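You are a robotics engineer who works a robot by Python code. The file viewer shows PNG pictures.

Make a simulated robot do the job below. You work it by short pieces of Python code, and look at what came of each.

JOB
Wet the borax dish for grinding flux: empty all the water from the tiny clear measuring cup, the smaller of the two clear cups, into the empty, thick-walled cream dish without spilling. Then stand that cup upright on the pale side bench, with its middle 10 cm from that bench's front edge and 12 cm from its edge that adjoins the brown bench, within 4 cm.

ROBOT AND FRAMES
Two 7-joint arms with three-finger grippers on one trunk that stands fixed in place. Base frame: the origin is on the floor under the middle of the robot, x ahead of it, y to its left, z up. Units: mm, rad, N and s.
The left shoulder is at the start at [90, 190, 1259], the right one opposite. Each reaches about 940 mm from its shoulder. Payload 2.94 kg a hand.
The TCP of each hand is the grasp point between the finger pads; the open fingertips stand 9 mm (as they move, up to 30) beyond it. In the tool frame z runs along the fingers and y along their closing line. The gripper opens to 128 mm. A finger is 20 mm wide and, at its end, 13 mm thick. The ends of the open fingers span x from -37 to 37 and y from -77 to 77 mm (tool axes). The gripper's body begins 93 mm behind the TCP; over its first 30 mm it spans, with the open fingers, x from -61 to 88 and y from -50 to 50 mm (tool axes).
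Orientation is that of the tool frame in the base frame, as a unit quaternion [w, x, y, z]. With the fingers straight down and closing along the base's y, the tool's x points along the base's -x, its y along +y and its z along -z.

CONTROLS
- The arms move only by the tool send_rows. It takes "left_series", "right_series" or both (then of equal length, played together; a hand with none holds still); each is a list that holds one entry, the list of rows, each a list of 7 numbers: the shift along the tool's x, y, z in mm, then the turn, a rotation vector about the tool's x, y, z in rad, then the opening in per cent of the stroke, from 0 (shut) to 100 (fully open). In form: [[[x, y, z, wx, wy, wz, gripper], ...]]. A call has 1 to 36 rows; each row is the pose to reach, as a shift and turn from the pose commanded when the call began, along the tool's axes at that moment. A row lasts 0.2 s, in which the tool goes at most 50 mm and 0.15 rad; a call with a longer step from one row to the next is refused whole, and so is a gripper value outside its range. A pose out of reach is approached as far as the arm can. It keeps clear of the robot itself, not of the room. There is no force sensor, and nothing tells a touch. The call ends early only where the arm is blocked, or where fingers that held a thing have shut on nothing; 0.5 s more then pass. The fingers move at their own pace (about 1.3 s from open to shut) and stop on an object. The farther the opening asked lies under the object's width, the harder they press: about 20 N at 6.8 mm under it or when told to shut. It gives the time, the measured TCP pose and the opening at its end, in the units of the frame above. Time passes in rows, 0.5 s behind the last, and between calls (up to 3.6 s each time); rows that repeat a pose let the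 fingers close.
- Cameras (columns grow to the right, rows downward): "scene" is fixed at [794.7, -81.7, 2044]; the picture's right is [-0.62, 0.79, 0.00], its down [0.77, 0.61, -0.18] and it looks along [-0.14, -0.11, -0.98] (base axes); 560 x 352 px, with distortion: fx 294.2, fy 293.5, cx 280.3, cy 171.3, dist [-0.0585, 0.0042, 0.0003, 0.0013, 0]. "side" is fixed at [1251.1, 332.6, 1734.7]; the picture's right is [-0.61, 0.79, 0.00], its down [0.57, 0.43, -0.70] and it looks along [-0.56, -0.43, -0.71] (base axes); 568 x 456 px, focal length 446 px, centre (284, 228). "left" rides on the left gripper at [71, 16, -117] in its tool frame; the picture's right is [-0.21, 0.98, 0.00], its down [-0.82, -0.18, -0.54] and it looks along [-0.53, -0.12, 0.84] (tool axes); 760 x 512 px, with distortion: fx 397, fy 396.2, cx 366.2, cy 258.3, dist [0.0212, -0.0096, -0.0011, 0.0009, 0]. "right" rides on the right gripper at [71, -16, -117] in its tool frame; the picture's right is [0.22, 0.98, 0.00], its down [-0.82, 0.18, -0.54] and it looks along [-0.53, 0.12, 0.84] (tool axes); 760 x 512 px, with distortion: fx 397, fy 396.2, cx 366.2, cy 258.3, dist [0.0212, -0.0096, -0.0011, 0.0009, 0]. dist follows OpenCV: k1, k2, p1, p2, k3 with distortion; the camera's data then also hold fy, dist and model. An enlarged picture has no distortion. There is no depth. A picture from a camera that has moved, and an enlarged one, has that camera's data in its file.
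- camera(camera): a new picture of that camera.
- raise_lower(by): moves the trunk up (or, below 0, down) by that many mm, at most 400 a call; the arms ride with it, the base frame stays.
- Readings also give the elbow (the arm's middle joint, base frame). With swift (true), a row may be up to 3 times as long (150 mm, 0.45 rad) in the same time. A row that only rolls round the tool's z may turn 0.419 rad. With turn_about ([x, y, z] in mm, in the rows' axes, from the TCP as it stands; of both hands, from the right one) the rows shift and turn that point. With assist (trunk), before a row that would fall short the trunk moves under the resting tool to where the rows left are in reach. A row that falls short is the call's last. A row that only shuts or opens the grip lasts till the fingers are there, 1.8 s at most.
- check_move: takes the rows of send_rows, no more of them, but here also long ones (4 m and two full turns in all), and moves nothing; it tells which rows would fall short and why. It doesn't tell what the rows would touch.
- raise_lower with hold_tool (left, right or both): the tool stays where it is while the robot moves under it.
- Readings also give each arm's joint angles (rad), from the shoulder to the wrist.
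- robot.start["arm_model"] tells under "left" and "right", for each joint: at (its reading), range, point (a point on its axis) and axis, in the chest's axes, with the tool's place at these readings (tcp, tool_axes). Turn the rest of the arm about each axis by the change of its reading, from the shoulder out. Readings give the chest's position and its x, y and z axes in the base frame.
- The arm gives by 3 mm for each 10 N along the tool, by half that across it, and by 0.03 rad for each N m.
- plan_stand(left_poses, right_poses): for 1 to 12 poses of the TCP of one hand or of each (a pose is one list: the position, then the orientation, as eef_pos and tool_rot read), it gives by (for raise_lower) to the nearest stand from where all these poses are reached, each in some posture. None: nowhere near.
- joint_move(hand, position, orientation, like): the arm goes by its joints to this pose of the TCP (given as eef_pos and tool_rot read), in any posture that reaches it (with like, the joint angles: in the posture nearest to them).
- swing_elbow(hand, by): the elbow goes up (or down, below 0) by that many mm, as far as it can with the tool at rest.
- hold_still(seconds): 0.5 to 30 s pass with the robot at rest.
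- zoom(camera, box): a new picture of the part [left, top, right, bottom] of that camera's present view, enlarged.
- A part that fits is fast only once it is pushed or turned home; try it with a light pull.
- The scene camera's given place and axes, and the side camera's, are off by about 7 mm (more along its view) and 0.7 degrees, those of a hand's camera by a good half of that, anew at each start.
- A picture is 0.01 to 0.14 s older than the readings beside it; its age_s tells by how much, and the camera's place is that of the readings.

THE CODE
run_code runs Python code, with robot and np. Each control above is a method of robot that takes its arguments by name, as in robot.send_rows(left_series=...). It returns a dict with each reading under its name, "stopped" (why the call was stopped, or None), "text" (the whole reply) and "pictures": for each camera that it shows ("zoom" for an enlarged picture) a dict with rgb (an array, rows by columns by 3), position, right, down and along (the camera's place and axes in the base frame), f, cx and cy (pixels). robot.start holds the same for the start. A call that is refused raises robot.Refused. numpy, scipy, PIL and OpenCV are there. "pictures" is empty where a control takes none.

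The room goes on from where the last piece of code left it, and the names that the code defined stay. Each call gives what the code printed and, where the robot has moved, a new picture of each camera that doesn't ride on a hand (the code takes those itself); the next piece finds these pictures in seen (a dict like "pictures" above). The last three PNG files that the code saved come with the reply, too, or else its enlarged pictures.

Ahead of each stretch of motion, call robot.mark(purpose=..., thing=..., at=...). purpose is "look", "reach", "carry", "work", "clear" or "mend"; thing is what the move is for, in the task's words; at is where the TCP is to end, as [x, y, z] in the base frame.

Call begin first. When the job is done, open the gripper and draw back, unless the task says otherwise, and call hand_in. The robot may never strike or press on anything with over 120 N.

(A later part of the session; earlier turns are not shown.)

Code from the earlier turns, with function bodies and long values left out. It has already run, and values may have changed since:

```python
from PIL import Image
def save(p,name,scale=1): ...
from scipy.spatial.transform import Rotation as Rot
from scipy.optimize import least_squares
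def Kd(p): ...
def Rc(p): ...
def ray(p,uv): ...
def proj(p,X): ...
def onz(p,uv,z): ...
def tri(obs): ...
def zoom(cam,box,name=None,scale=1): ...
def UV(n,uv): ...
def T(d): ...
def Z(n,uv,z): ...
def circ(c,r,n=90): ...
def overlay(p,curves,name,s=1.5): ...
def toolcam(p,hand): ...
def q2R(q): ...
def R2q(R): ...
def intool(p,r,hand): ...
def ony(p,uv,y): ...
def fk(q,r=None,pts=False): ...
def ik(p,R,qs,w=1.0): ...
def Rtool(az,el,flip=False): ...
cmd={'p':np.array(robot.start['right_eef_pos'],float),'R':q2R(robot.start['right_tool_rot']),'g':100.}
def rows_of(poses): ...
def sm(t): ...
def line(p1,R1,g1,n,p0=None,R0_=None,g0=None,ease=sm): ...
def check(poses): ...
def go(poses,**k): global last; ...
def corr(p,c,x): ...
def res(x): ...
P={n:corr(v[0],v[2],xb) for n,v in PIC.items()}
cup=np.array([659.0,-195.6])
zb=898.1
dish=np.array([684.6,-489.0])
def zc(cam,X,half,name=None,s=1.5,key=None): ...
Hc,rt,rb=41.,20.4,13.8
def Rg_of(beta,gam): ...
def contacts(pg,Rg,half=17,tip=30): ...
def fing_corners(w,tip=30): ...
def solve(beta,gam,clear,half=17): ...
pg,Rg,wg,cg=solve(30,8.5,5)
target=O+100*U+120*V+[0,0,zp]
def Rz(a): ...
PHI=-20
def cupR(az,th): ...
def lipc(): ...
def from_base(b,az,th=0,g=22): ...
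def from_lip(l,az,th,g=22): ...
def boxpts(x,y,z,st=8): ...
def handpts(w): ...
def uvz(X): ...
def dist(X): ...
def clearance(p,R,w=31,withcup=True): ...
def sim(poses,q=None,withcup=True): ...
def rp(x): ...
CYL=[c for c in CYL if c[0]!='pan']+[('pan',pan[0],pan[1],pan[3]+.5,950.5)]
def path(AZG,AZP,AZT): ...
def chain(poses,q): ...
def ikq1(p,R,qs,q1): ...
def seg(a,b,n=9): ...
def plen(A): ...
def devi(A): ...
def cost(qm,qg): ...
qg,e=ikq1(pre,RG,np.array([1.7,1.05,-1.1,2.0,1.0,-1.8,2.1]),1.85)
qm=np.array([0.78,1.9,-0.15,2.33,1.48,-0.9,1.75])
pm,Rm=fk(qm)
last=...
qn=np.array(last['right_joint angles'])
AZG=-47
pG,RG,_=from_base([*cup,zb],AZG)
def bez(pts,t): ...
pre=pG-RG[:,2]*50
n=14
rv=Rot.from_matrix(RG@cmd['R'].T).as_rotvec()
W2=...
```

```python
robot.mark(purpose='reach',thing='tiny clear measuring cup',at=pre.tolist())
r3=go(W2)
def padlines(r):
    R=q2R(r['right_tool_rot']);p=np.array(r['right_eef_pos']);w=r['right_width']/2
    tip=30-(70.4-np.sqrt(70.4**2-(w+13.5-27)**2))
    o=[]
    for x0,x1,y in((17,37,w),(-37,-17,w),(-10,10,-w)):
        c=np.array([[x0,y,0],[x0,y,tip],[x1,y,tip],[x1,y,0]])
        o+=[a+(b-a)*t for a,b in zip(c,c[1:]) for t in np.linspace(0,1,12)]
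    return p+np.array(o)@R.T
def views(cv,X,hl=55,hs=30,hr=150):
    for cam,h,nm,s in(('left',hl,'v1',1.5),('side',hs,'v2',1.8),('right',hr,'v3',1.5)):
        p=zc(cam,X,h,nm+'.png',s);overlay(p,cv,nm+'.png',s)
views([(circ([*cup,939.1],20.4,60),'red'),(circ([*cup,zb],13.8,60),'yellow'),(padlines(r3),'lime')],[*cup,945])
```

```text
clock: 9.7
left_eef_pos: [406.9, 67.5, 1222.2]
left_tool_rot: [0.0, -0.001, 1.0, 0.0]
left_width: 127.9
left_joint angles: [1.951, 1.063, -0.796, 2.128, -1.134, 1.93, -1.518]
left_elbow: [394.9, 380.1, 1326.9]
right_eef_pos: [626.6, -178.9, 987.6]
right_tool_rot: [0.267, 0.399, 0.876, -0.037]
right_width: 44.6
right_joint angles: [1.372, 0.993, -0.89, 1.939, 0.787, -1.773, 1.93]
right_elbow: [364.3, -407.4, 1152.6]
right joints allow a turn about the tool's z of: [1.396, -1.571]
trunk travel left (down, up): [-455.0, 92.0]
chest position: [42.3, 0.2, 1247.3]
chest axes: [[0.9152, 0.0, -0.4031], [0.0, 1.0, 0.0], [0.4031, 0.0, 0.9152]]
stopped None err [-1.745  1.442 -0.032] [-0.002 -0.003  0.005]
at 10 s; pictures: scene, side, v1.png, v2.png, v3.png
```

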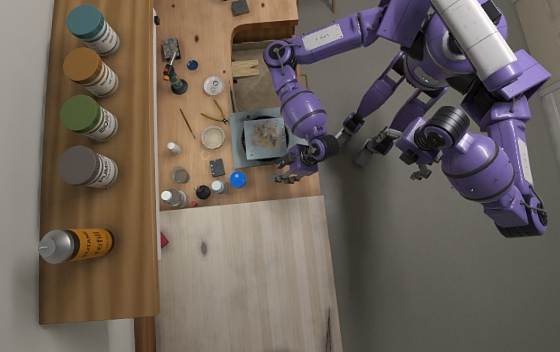

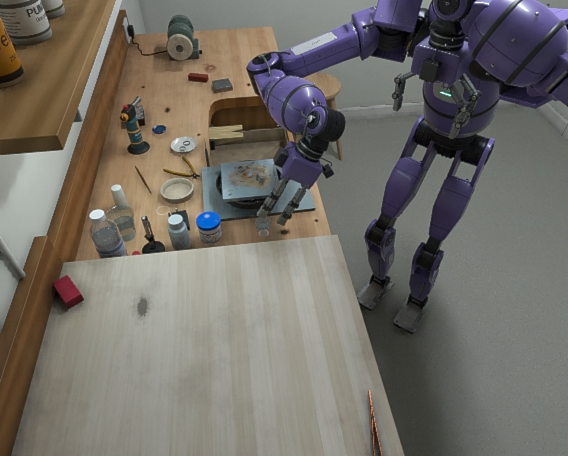

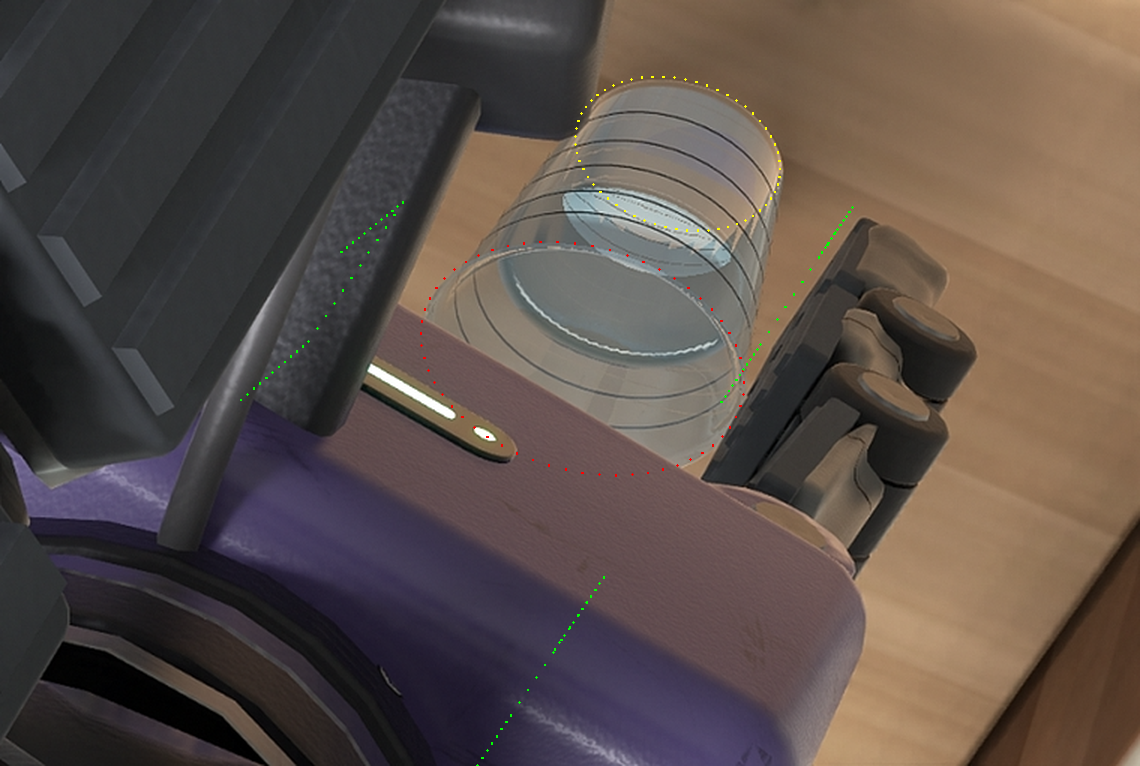

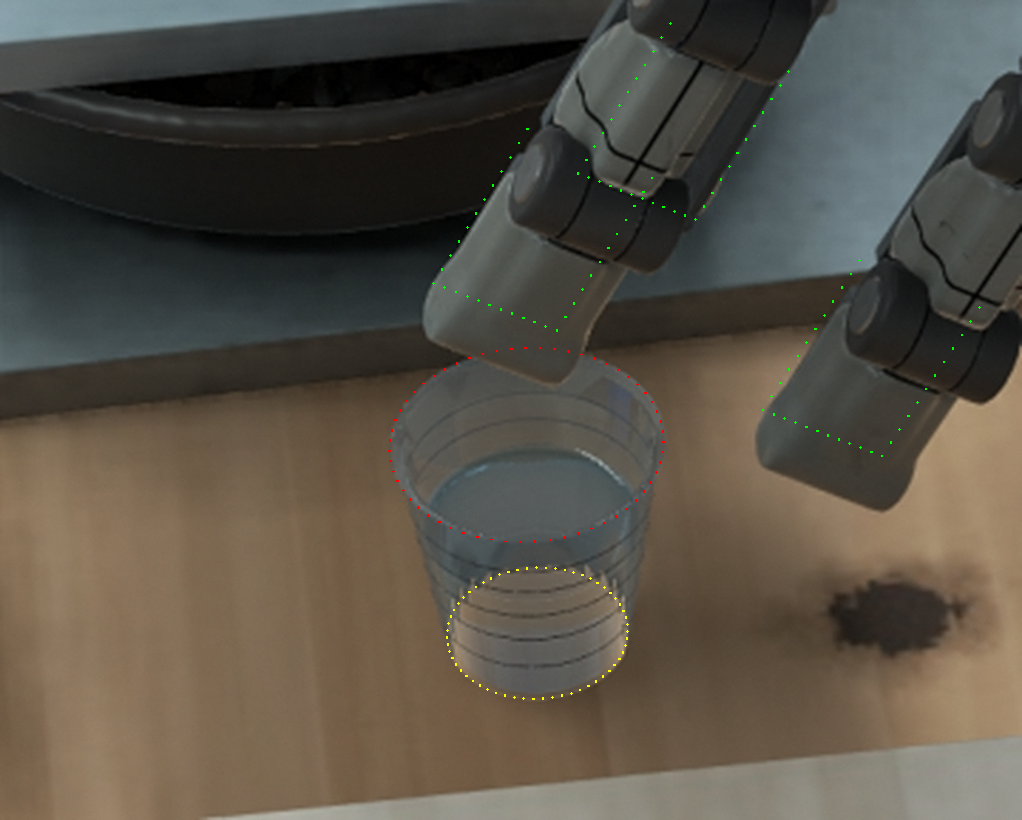

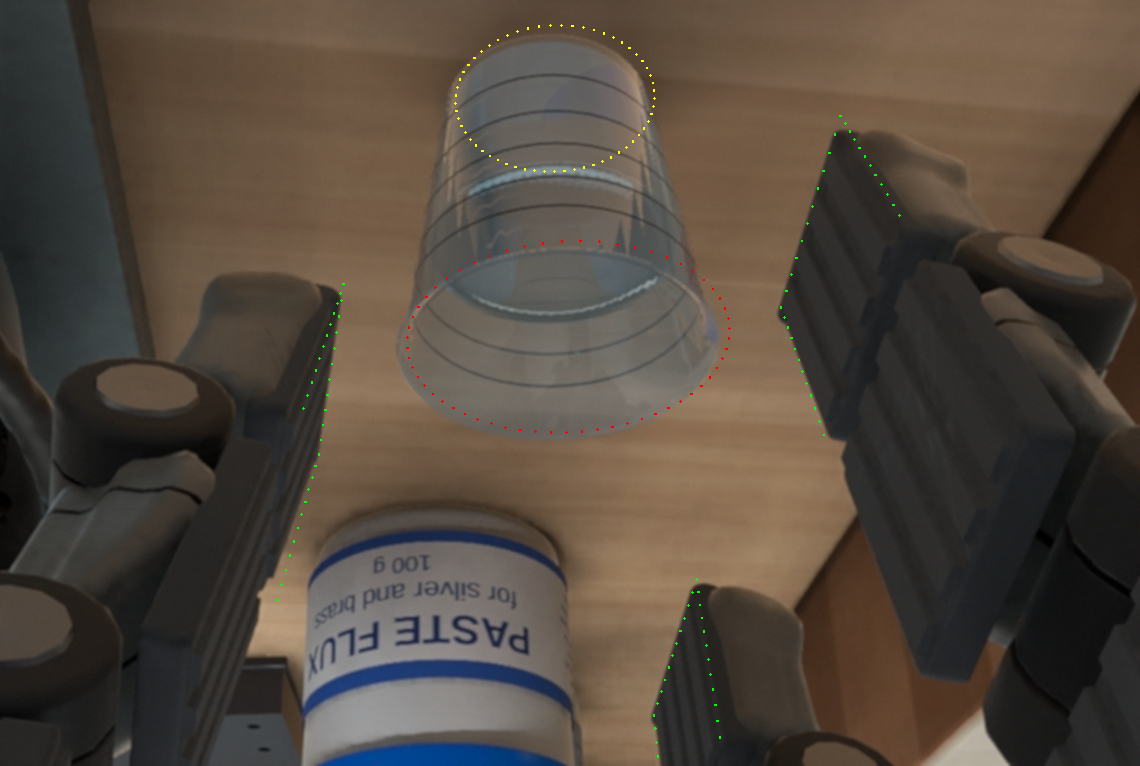

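```python
cmd['p']=np.array(r3['right_eef_pos'],float)
cmd['R']=Rot.from_rotvec([-0.001,-0.002,0.003]).as_matrix()@cmd['R']
off=Z('v3',(558,344),939.1)-[*cup,939.1];print(off,Rz(AZG).T@off)
pG2=pG+off*[1,1,0]
robot.mark(purpose='reach',thing='tiny clear measuring cup',at=pG2.tolist())
r4=go(line(pG2,RG,35,7))
views([(circ([*cup,939.1],20.4,60),'red'),(circ([*cup,zb],13.8,60),'yellow'),(padlines(r4),'lime')],[*cup,925])
```

```text
[-1.191 -0.807  0.   ] [-0.223 -1.421  0.   ]
clock: 11.4
left_eef_pos: [407.0, 67.5, 1222.2]
left_tool_rot: [0.0, -0.001, 1.0, 0.0]
left_width: 127.9
left_joint angles: [1.951, 1.063, -0.796, 2.128, -1.134, 1.93, -1.518]
left_elbow: [394.7, 377.9, 1327.5]
right_eef_pos: [651.1, -196.9, 943.9]
right_tool_rot: [0.266, 0.404, 0.874, -0.038]
right_width: 44.6
right_joint angles: [1.321, 0.976, -0.913, 1.833, 0.724, -1.667, 1.887]
right_elbow: [359.8, -408.2, 1134.9]
right joints allow a turn about the tool's z of: [2.443, -1.92]
trunk travel left (down, up): [-455.0, 92.0]
chest position: [42.3, 0.2, 1247.3]
chest axes: [[0.9151, 0.0, -0.4032], [0.0, 1.0, 0.0], [0.4032, 0.0, 0.9151]]
stopped None err [ 2.216 -1.833 -0.906] [-0.001 -0.002 -0.006]
at 11 s; pictures: scene, side, v1.png, v2.png, v3.png
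```

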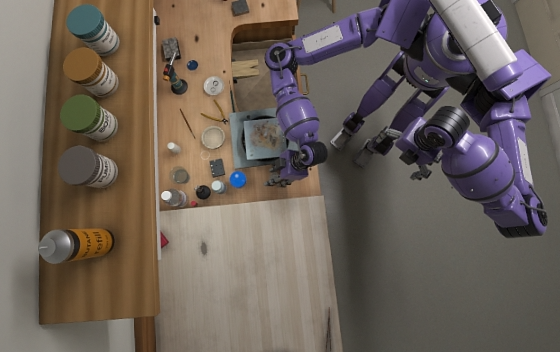

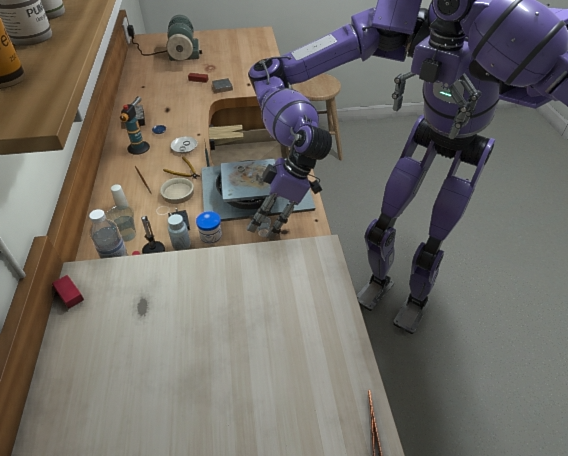

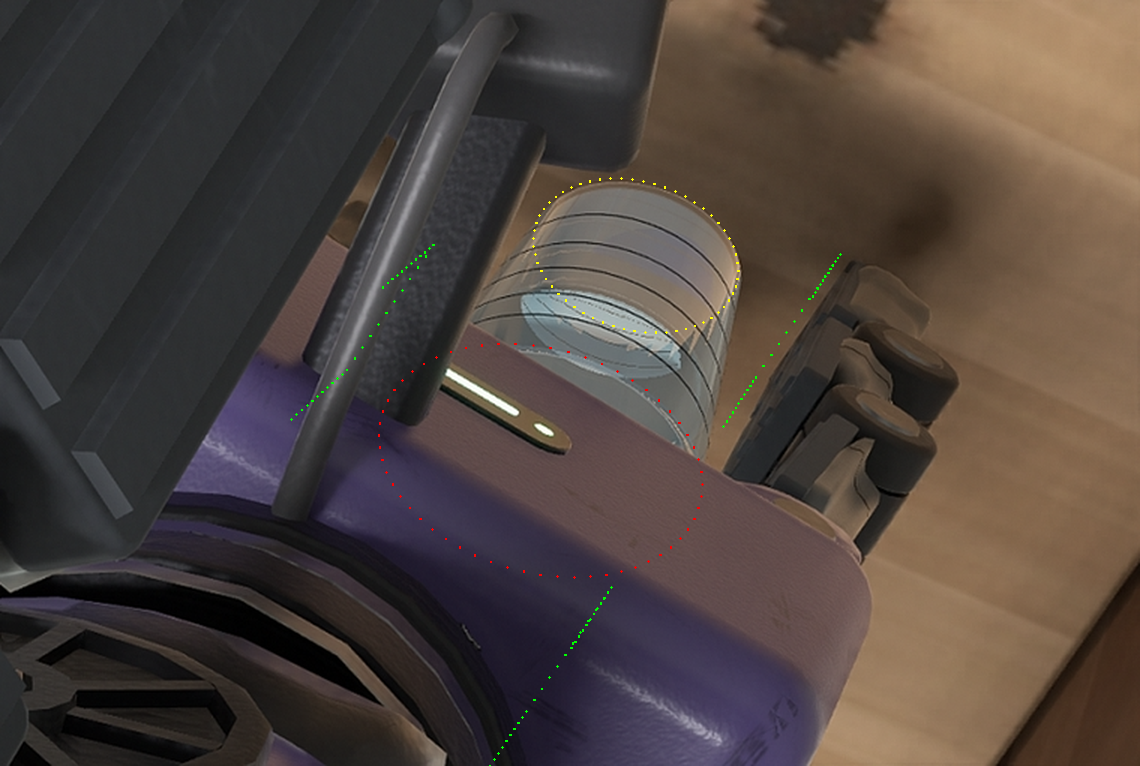

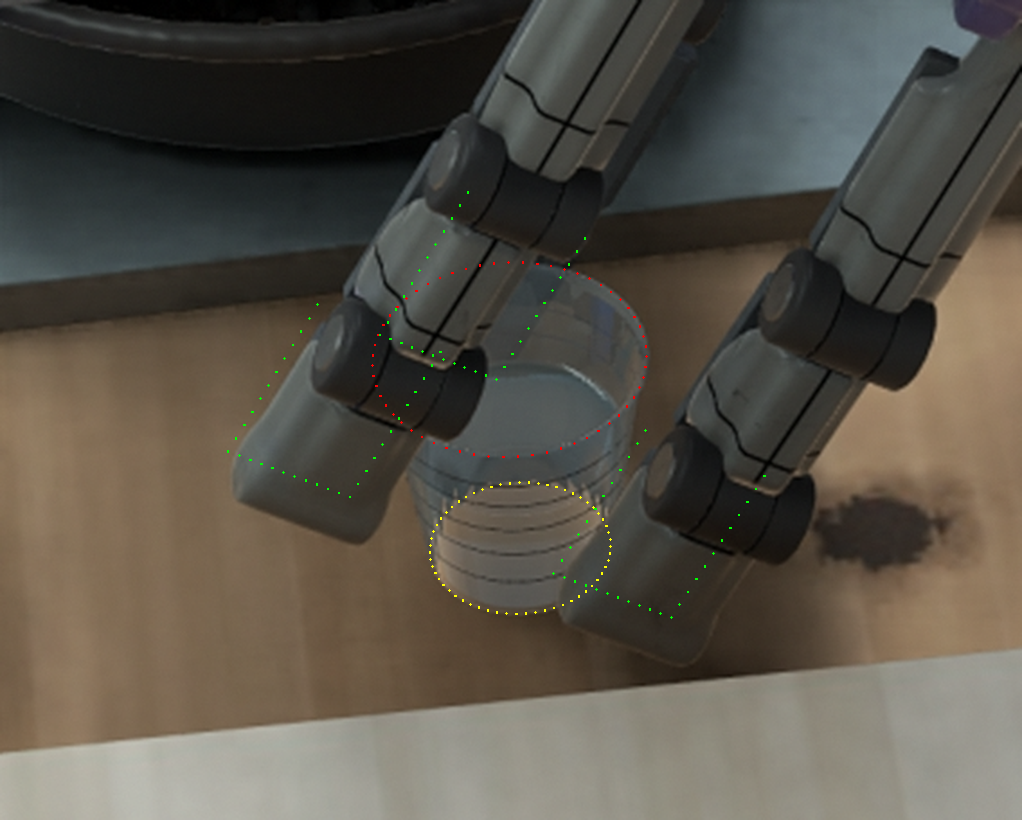

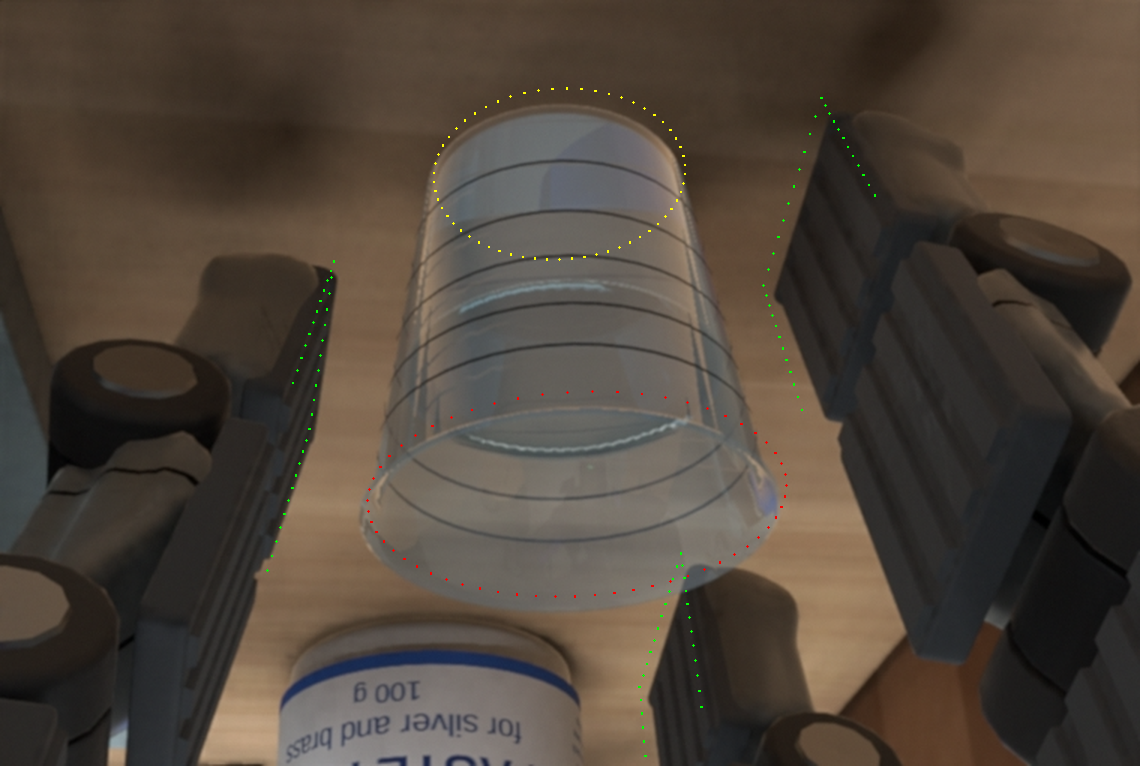

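```python
def pin(fi,j,side,w):
    y=w/2+13.5; tip=30-(70.4-np.sqrt(70.4**2-(y-27)**2))
    return np.array([fi*27+side*10.46,(y-.2+(.8 if j=='m' else 0))*(1 if fi else -1),tip-31.4-(36.3 if j=='m' else 0)])
def fit_tcp(obs,r):
    R=q2R(r['right_tool_rot'])
    def f(p):
        o_=[]
        for n,fi,j,side,uv in obs:
            o,v=ray(P[n],UV(n,uv));d=p+R@pin(fi,j,side,r['right_width'])-o;o_+=list(d-v*(v@d))
        return o_
    s=least_squares(f,np.array(r['right_eef_pos'],float));return s.x,np.abs(s.fun).max()
pt,e=fit_tcp([('v2',-1,'d',-1,(335,342)),('v2',-1,'m',-1,(448,157)),('v2',1,'d',-1,(663,468)),('v2',1,'m',-1,(780,296)),('v1',1,'d',1,(908,355)),('v1',1,'m',1,(885,422))],r4)
print('side+left',pt,e,'err in tool',RG.T@(pt-pG))
pt2,e=fit_tcp([('v3',0,'d',1,(142,368)),('v3',1,'d',1,(1047,241))],r4)
def fit_circle(n,pts,r,nrm,c0):
    def f(c):
        o_=[]
        for uv in pts:
            o,v=ray(P[n],UV(n,uv));X=o+v*((c-o)@nrm)/(v@nrm);o_.append(np.linalg.norm(X-c)-r)
        return o_
    s=least_squares(f,c0);return s.x,np.abs(s.fun).max()
c,e2=fit_circle('v3',[(360,512),(780,505),(570,407),(560,609),(450,424),(700,425),(430,585)],20.4,np.array([0,0,1.]),np.array([*cup,939.]))
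print('hand',pt2,e,c,e2,'err in tool',RG.T@((pt2-c)-(pG-[*cup,939.1])))
```

```text
side+left [ 650.764 -195.553  945.396] 0.6700104085832663 err in tool [-1.544 -0.287  0.153]
hand [ 651.38  -196.236  945.028] 0.0175019211364571 [ 658.714 -196.37   940.334] 0.5818238046337036 err in tool [-1.177  0.187  1.893]
at 11 s; pictures: none, as the robot has not moved
```

```python
pG3=cmd['p']+RG@[1.4,0,-0.3]
robot.mark(purpose='reach',thing='tiny clear measuring cup',at=pG3.tolist())
G=21.5
r5=go([(pG3,RG,31),(pG3,RG,27.5),(pG3,RG,24.5),(pG3,RG,G)])
views([(circ([*cup,939.1],20.4,60),'red'),(circ([*cup,zb],13.8,60),'yellow')],[*cup,925])
```

```text
clock: 12.6
left_eef_pos: [406.9, 67.5, 1222.2]
left_tool_rot: [0.0, -0.001, 1.0, 0.0]
left_width: 127.9
left_joint angles: [1.951, 1.063, -0.796, 2.128, -1.134, 1.93, -1.518]
left_elbow: [392.9, 376.8, 1329.4]
right_eef_pos: [650.0, -195.5, 944.9]
right_tool_rot: [0.266, 0.404, 0.874, -0.038]
right_width: 29.7
right_joint angles: [1.321, 0.974, -0.915, 1.838, 0.723, -1.67, 1.89]
right_elbow: [359.8, -408.2, 1134.9]
right joints allow a turn about the tool's z of: [2.443, -1.92]
trunk travel left (down, up): [-455.0, 92.0]
chest position: [42.3, 0.2, 1247.3]
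chest axes: [[0.9151, 0.0, -0.4031], [0.0, 1.0, 0.0], [0.4031, 0.0, 0.9151]]
stopped None err [ 1.997 -1.473  0.529] [-0.001 -0.002 -0.006]
at 13 s; pictures: scene, side, v1.png, v2.png, v3.png
```

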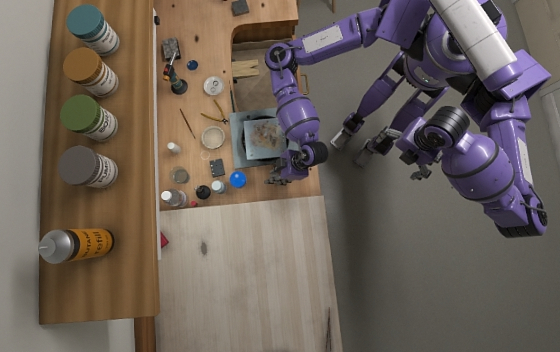

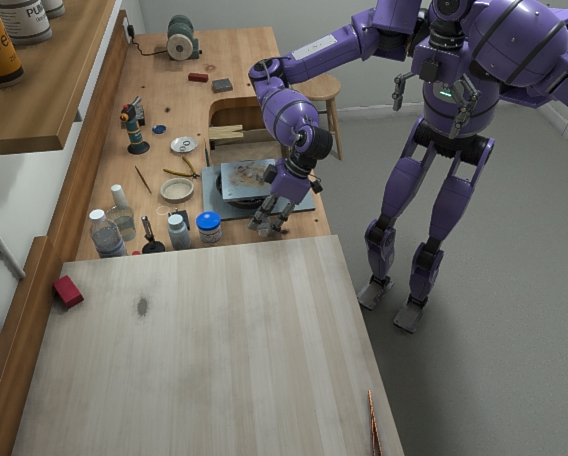

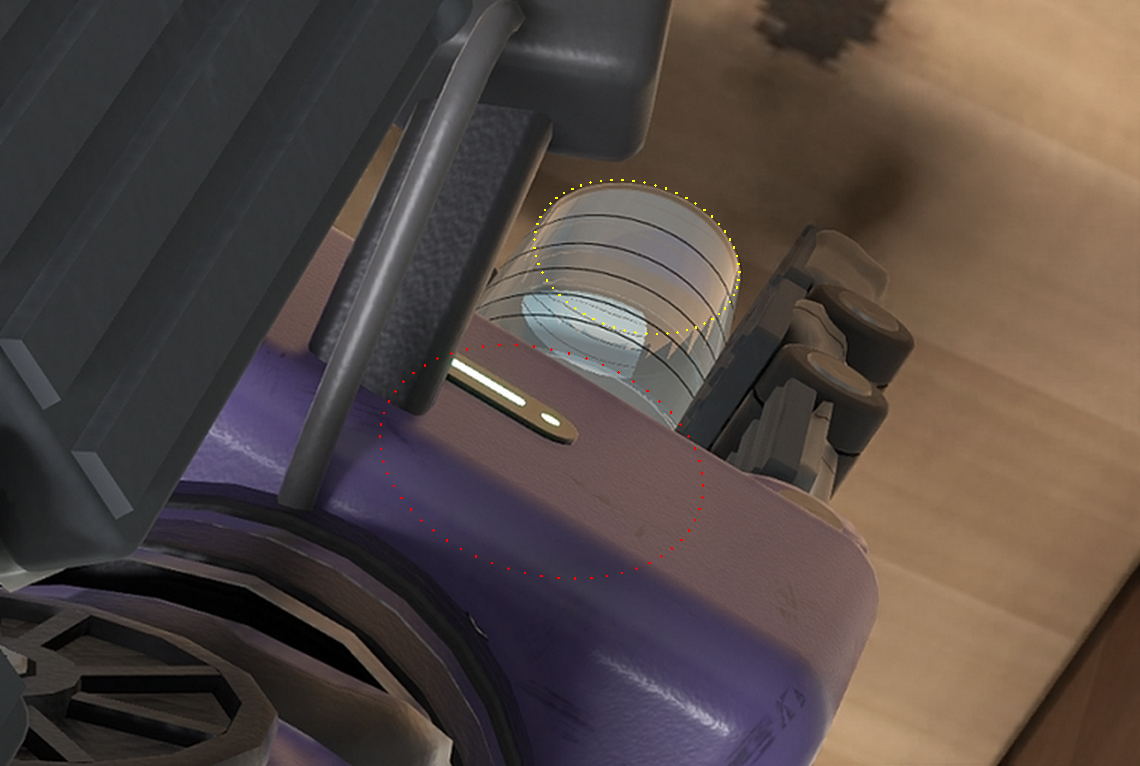

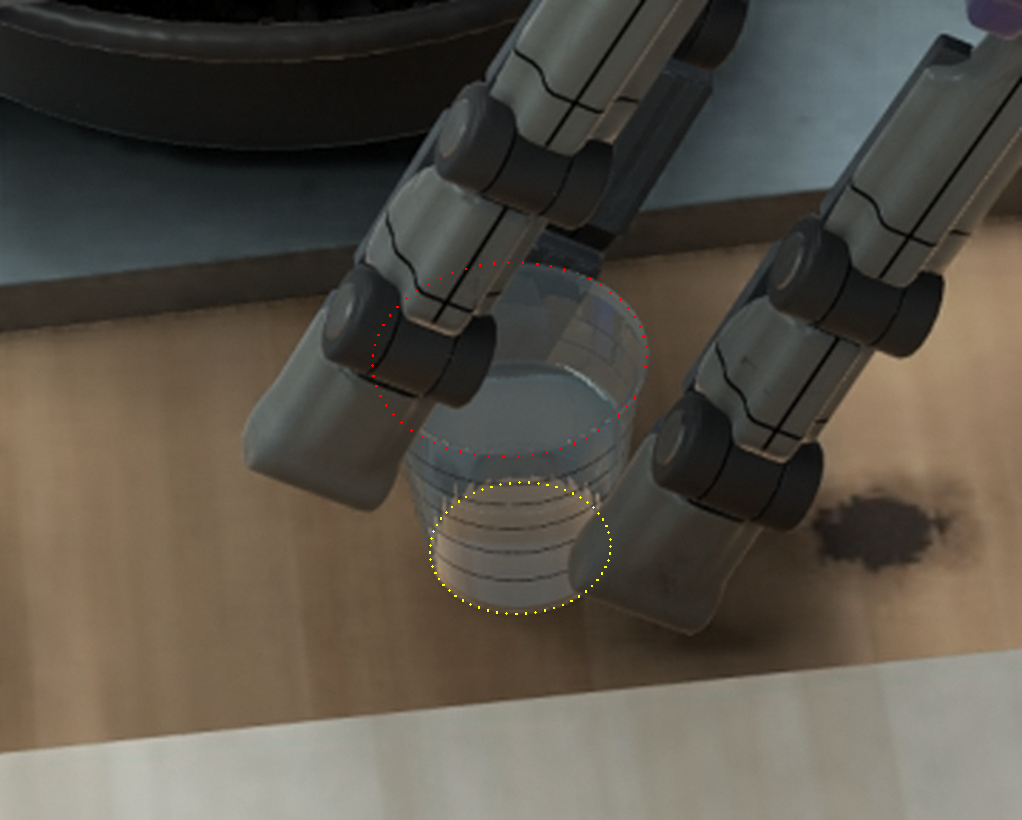

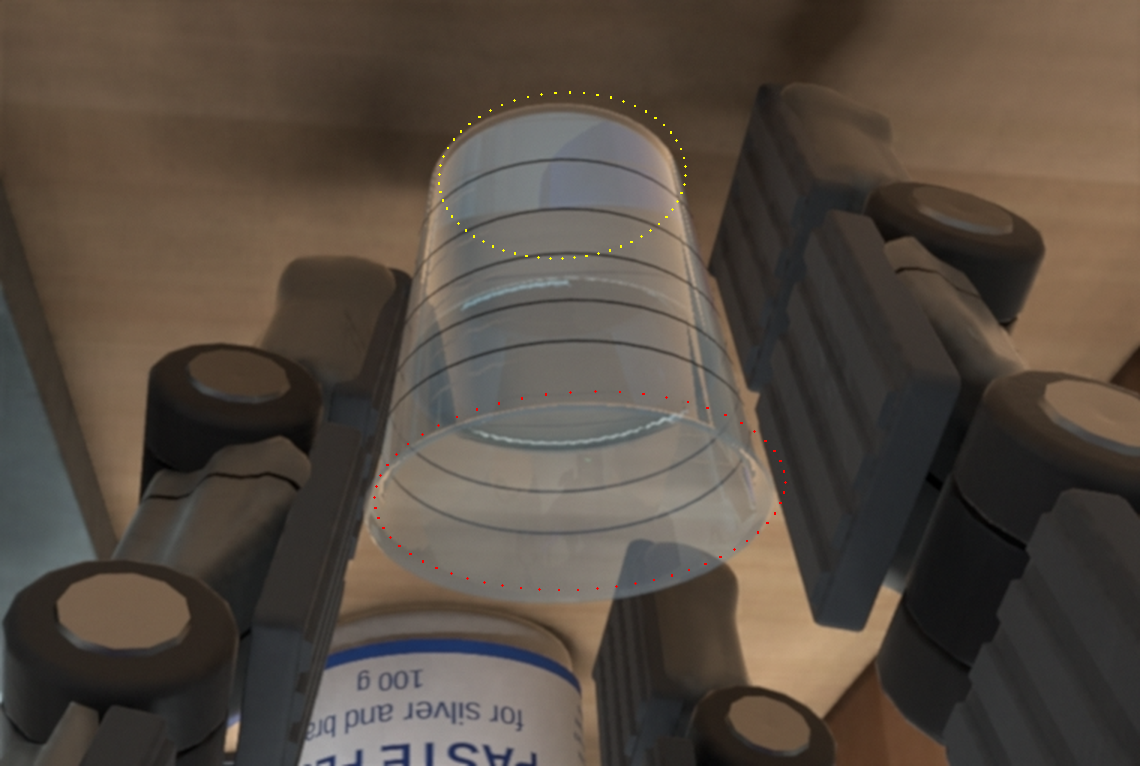

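```python
print(pG-cmd['p'])
cmd['p']=pG.copy()
HB=[250,90,550,292]
ref=zoom('right',HB)
up=from_base([cup[0]+3,cup[1]-2,990],AZG,g=G)
robot.mark(purpose='carry',thing='tiny clear measuring cup',at=up[0].tolist())
r6=go(line(up[0],up[1],G,9))
def handcmp(name='hc.png'):
    z=zoom('right',HB);Image.fromarray(np.hstack([ref['rgb'],z['rgb']]).astype('uint8')).save(name)
def cuplines():
    Rcu=cmd['R']@Rg.T;b=cmd['p']-Rcu@pg
    return [(b+circ([0,0,Hc],rt,60)@Rcu.T,'red'),(b+circ([0,0,0],rb,60)@Rcu.T,'yellow')]
handcmp()
p=zc('side',cmd['p']-[0,0,25],35,'v2.png',1.8);overlay(p,cuplines(),'v2.png',1.8)
```

```text
[ 2.073 -0.234  0.435]
clock: 14.8
left_eef_pos: [407.0, 67.6, 1222.1]
left_tool_rot: [0.0, -0.001, 1.0, 0.0]
left_width: 127.9
left_joint angles: [1.953, 1.063, -0.796, 2.126, -1.133, 1.93, -1.518]
left_elbow: [392.9, 376.8, 1329.4]
right_eef_pos: [651.7, -198.9, 1036.3]
right_tool_rot: [0.266, 0.404, 0.874, -0.038]
right_width: 29.7
right_joint angles: [1.44, 1.021, -0.831, 1.873, 0.855, -1.799, 1.843]
right_elbow: [372.4, -413.4, 1177.1]
right joints allow a turn about the tool's z of: [1.396, -1.222]
trunk travel left (down, up): [-455.0, 92.0]
chest position: [42.5, 0.3, 1246.9]
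chest axes: [[0.9148, 0.0, -0.4039], [0.0, 1.0, 0.0], [0.4039, 0.0, 0.9148]]
stopped None err [-1.376 -2.639 -0.406] [-0.001 -0.002 -0.006]
at 15 s; pictures: scene, side, hc.png, v2.png
```

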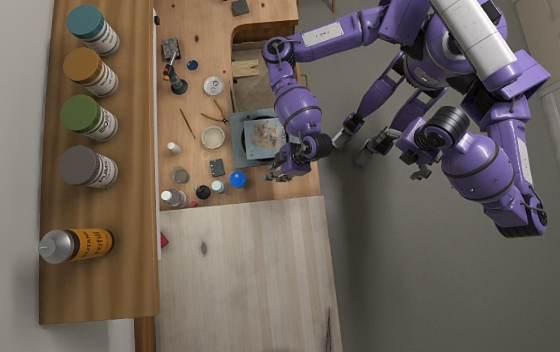

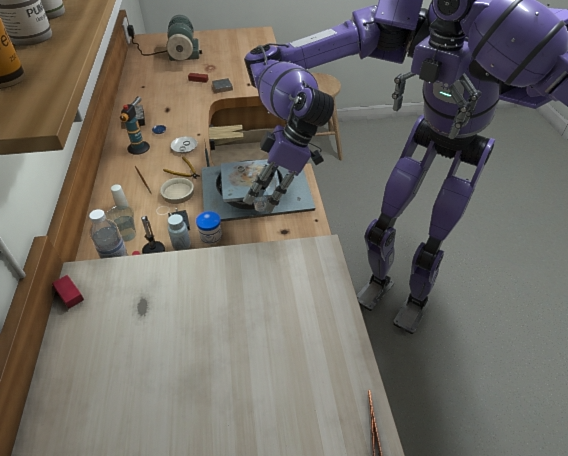

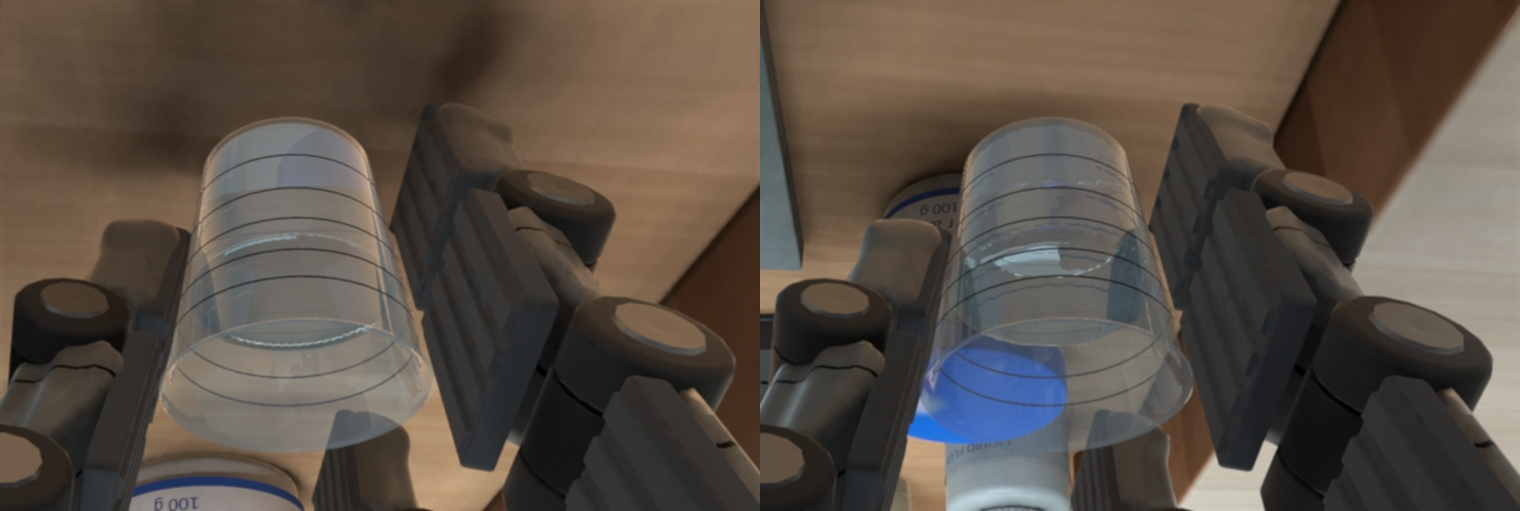

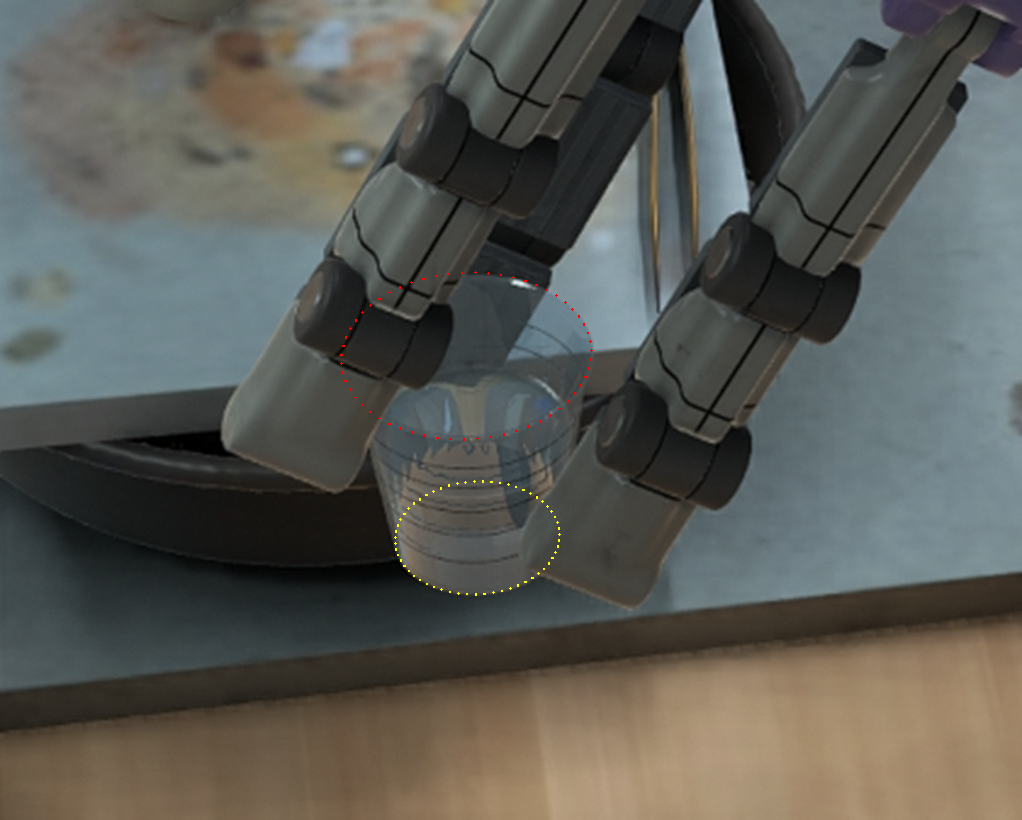

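```python
from scipy.interpolate import PchipInterpolator as PC
dS=zc('scene',[*dish,910],50,'dS.png',2);dD=zc('side',[*dish,910],45,'dD.png',1.8)
cv=[(circ([*dish,917],46.7),'red'),(circ([*dish,917],42),'yellow')]
overlay(dS,cv,'dS.png',2);overlay(dD,cv,'dD.png',1.8)
print('ringdish',T({'z1':(225,59),'z2':(236,101),'R0':(108,211)}))
AZP=-120
dd=np.array([np.cos(np.radians(AZP+PHI)),np.sin(np.radians(AZP+PHI))])
lipxy=dish-3*dd
lipz=PC([25,45,60,75,90,106],[965,952,946,942,942,948])
def pour(th): return from_lip([*lipxy,float(lipz(th))],AZP,th,G)
for th in(25,35,45,55,65,75,85,95,106): print(th,clearance(*pour(th)[:2]))
l0=np.array([cup[0]+3,cup[1]-2,990])+[0,0,Hc]
l1=np.array([*lipxy,965])+cupR(AZP,25)@([0,0,Hc]-lipc())
W3=[];n=22
for i in range(1,n+1):
    t=sm(i/n);az=AZG+(AZP-AZG)*t;th=25*sm(np.clip((t-.55)/.45,0,1))
    c=bez([l0,l0+[25,-110,12],l1+[5,15,85],l1],t)
    W3.append(from_base(c-cupR(az,th)@[0,0,Hc],az,th,G))
sim(W3[2::2])
check(W3+[pour(th) for th in range(35,107,10)])
```

```text
ringdish (array([ 517.239, -637.18 ,  907.668]), [1.2, 0.9, 0.7])
25 [(13.5, 'cup', 'dish'), (25.8, 'th', 'dish'), (28.1, 'cup', 'burs')]
35 [(10.9, 'cup', 'dish'), (21.2, 'th', 'dish'), (25.5, 'cup', 'burs')]
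45 [(10.6, 'cup', 'dish'), (16.9, 'th', 'dish'), (25.2, 'cup', 'burs')]
55 [(12.4, 'cup', 'dish'), (14.5, 'th', 'dish'), (19.5, 'f-', 'dish')]
65 [(13.5, 'th', 'dish'), (14.8, 'f-', 'dish'), (15.6, 'cup', 'dish')]
75 [(11.6, 'f-', 'dish'), (14.0, 'th', 'dish'), (20.3, 'cup', 'dish')]
85 [(11.1, 'f-', 'dish'), (17.1, 'th', 'dish'), (24.6, 'cup', 'dish')]
95 [(11.8, 'f-', 'dish'), (21.3, 'th', 'dish'), (25.4, 'cup', 'dish')]
106 [(7.7, 'box', 'pliers'), (17.4, 'f-', 'dish'), (19.7, 'box', 'bench')]
[ 657. -213. 1039.] [ 1.44  1.03 -0.82  1.84  0.86 -1.81  1.86] 0.0 [ 371. -413. 1178.] [(49.8, 'th', 'board'), (55.6, 'cup', 'pan'), (56.4, 'cup', 'board')]
[ 663. -240. 1041.] [ 1.44  1.05 -0.81  1.8   0.86 -1.83  1.9 ] 0.0 [ 368. -418. 1181.] [(42.3, 'th', 'board'), (43.8, 'cup', 'board'), (50.0, 'cup', 'pan')]
[ 671. -277. 1045.] [ 1.44  1.07 -0.79  1.72  0.86 -1.85  1.94] 0.0 [ 364. -424. 1186.] [(31.1, 'cup', 'board'), (39.7, 'th', 'board'), (44.8, 'cup', 'jar')]
[ 679. -321. 1046.] [ 1.44  1.09 -0.78  1.62  0.85 -1.87  1.98] 0.0 [ 361. -428. 1190.] [(29.8, 'cup', 'board'), (41.4, 'th', 'board'), (43.9, 'f+', 'board')]
[ 686. -366. 1044.] [ 1.45  1.09 -0.78  1.49  0.84 -1.88  2.02] 0.0 [ 361. -429. 1193.] [(48.2, 'cup', 'board'), (50.2, 'f+', 'jar'), (52.1, 'th', 'board')]
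[ 693. -405. 1037.] [ 1.45  1.09 -0.75  1.35  0.84 -1.86  2.07] 0.0 [ 361. -429. 1193.] [(59.0, 'cup', 'burs'), (64.7, 'f+', 'burs'), (68.2, 'th', 'pan')]
[ 696. -436. 1025.] [ 1.39  1.11 -0.66  1.26  0.91 -1.78  2.15] 0.0 [ 350. -440. 1188.] [(50.0, 'cup', 'burs'), (57.0, 'f+', 'burs'), (58.5, 'cup', 'dish')]
[ 698. -456. 1009.] [ 1.32  1.14 -0.57  1.23  0.96 -1.69  2.25] 0.0 [ 335. -453. 1178.] [(40.7, 'cup', 'burs'), (41.7, 'cup', 'dish'), (46.4, 'f+', 'burs')]
[ 698. -465.  993.] [ 1.27  1.14 -0.53  1.22  0.97 -1.64  2.34] 0.0 [ 327. -458. 1169.] [(25.6, 'cup', 'dish'), (32.0, 'cup', 'burs'), (36.1, 'f+', 'burs')]
[ 698. -468.  982.] [ 1.25  1.13 -0.52  1.2   0.96 -1.62  2.39] 0.0 [ 326. -457. 1163.] [(15.0, 'cup', 'dish'), (27.3, 'th', 'dish'), (28.4, 'cup', 'burs')]
every row is in reach
at 15 s; pictures: scene, side, dS.png, dD.png
```

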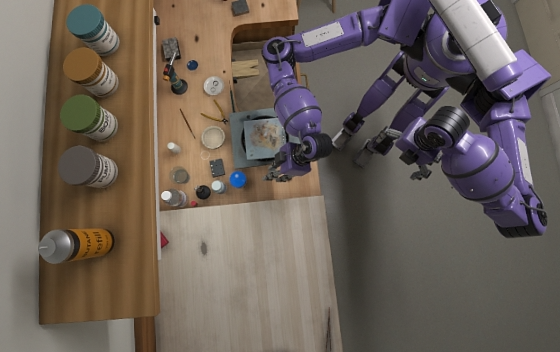

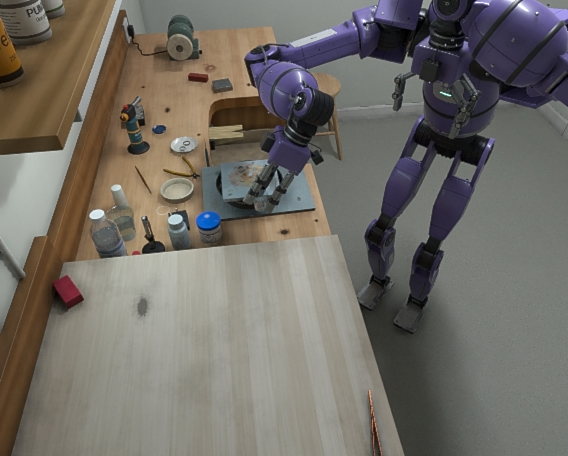

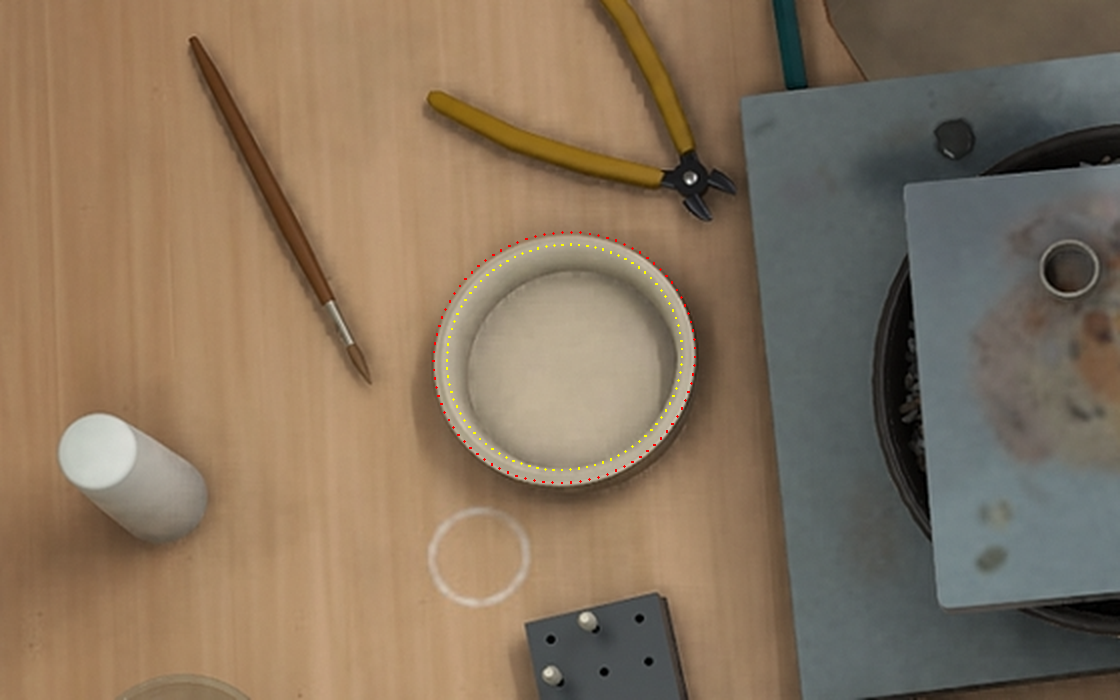

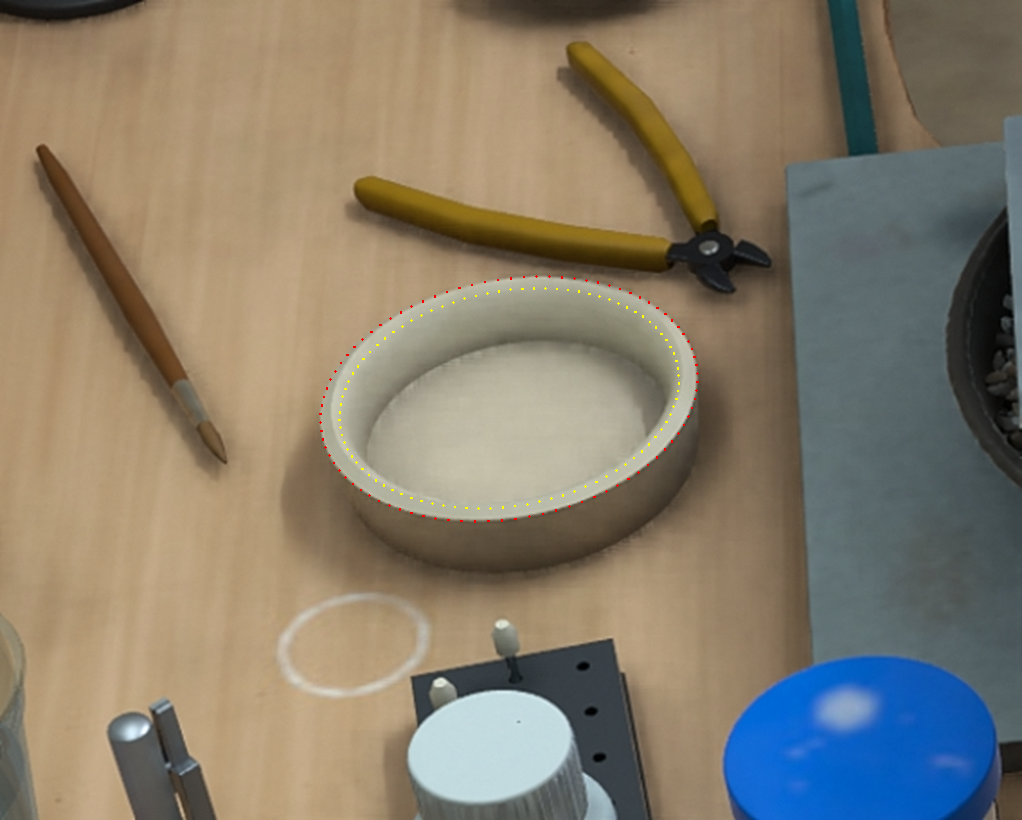

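```python
CYL=[c for c in CYL if c[0]!='ringdish']+[('ringdish',517,-637,45,912)]
robot.mark(purpose='carry',thing='tiny clear measuring cup',at=W3[-1][0].tolist())
r7=go(W3)
handcmp()
p=zc('side',[*dish,945],42,'v2.png',1.8);overlay(p,cuplines(),'v2.png',1.8)
p=zc('left',[*dish,950],70,'v1.png',1.4);overlay(p,cuplines(),'v1.png',1.4)
```

```text
clock: 19.8
left_eef_pos: [406.9, 67.5, 1222.2]
left_tool_rot: [0.0, -0.001, 1.0, 0.0]
left_width: 127.9
left_joint angles: [1.95, 1.063, -0.796, 2.128, -1.134, 1.93, -1.518]
left_elbow: [396.7, 376.9, 1326.2]
right_eef_pos: [697.3, -469.7, 979.7]
right_tool_rot: [0.145, 0.883, 0.445, 0.021]
right_width: 29.7
right_joint angles: [1.248, 1.129, -0.529, 1.196, 0.962, -1.614, 2.396]
right_elbow: [323.3, -457.2, 1163.2]
right joints allow a turn about the tool's z of: [1.571, -5.411]
trunk travel left (down, up): [-455.0, 92.0]
chest position: [42.1, 0.2, 1247.7]
chest axes: [[0.9155, -0.0001, -0.4024], [0.0001, 1.0, 0.0], [0.4024, 0.0, 0.9155]]
stopped None err [-0.247 -1.604 -1.087] [ 0.002  0.001 -0.007]
at 21 s; pictures: scene, side, hc.png, v2.png, v1.png
```

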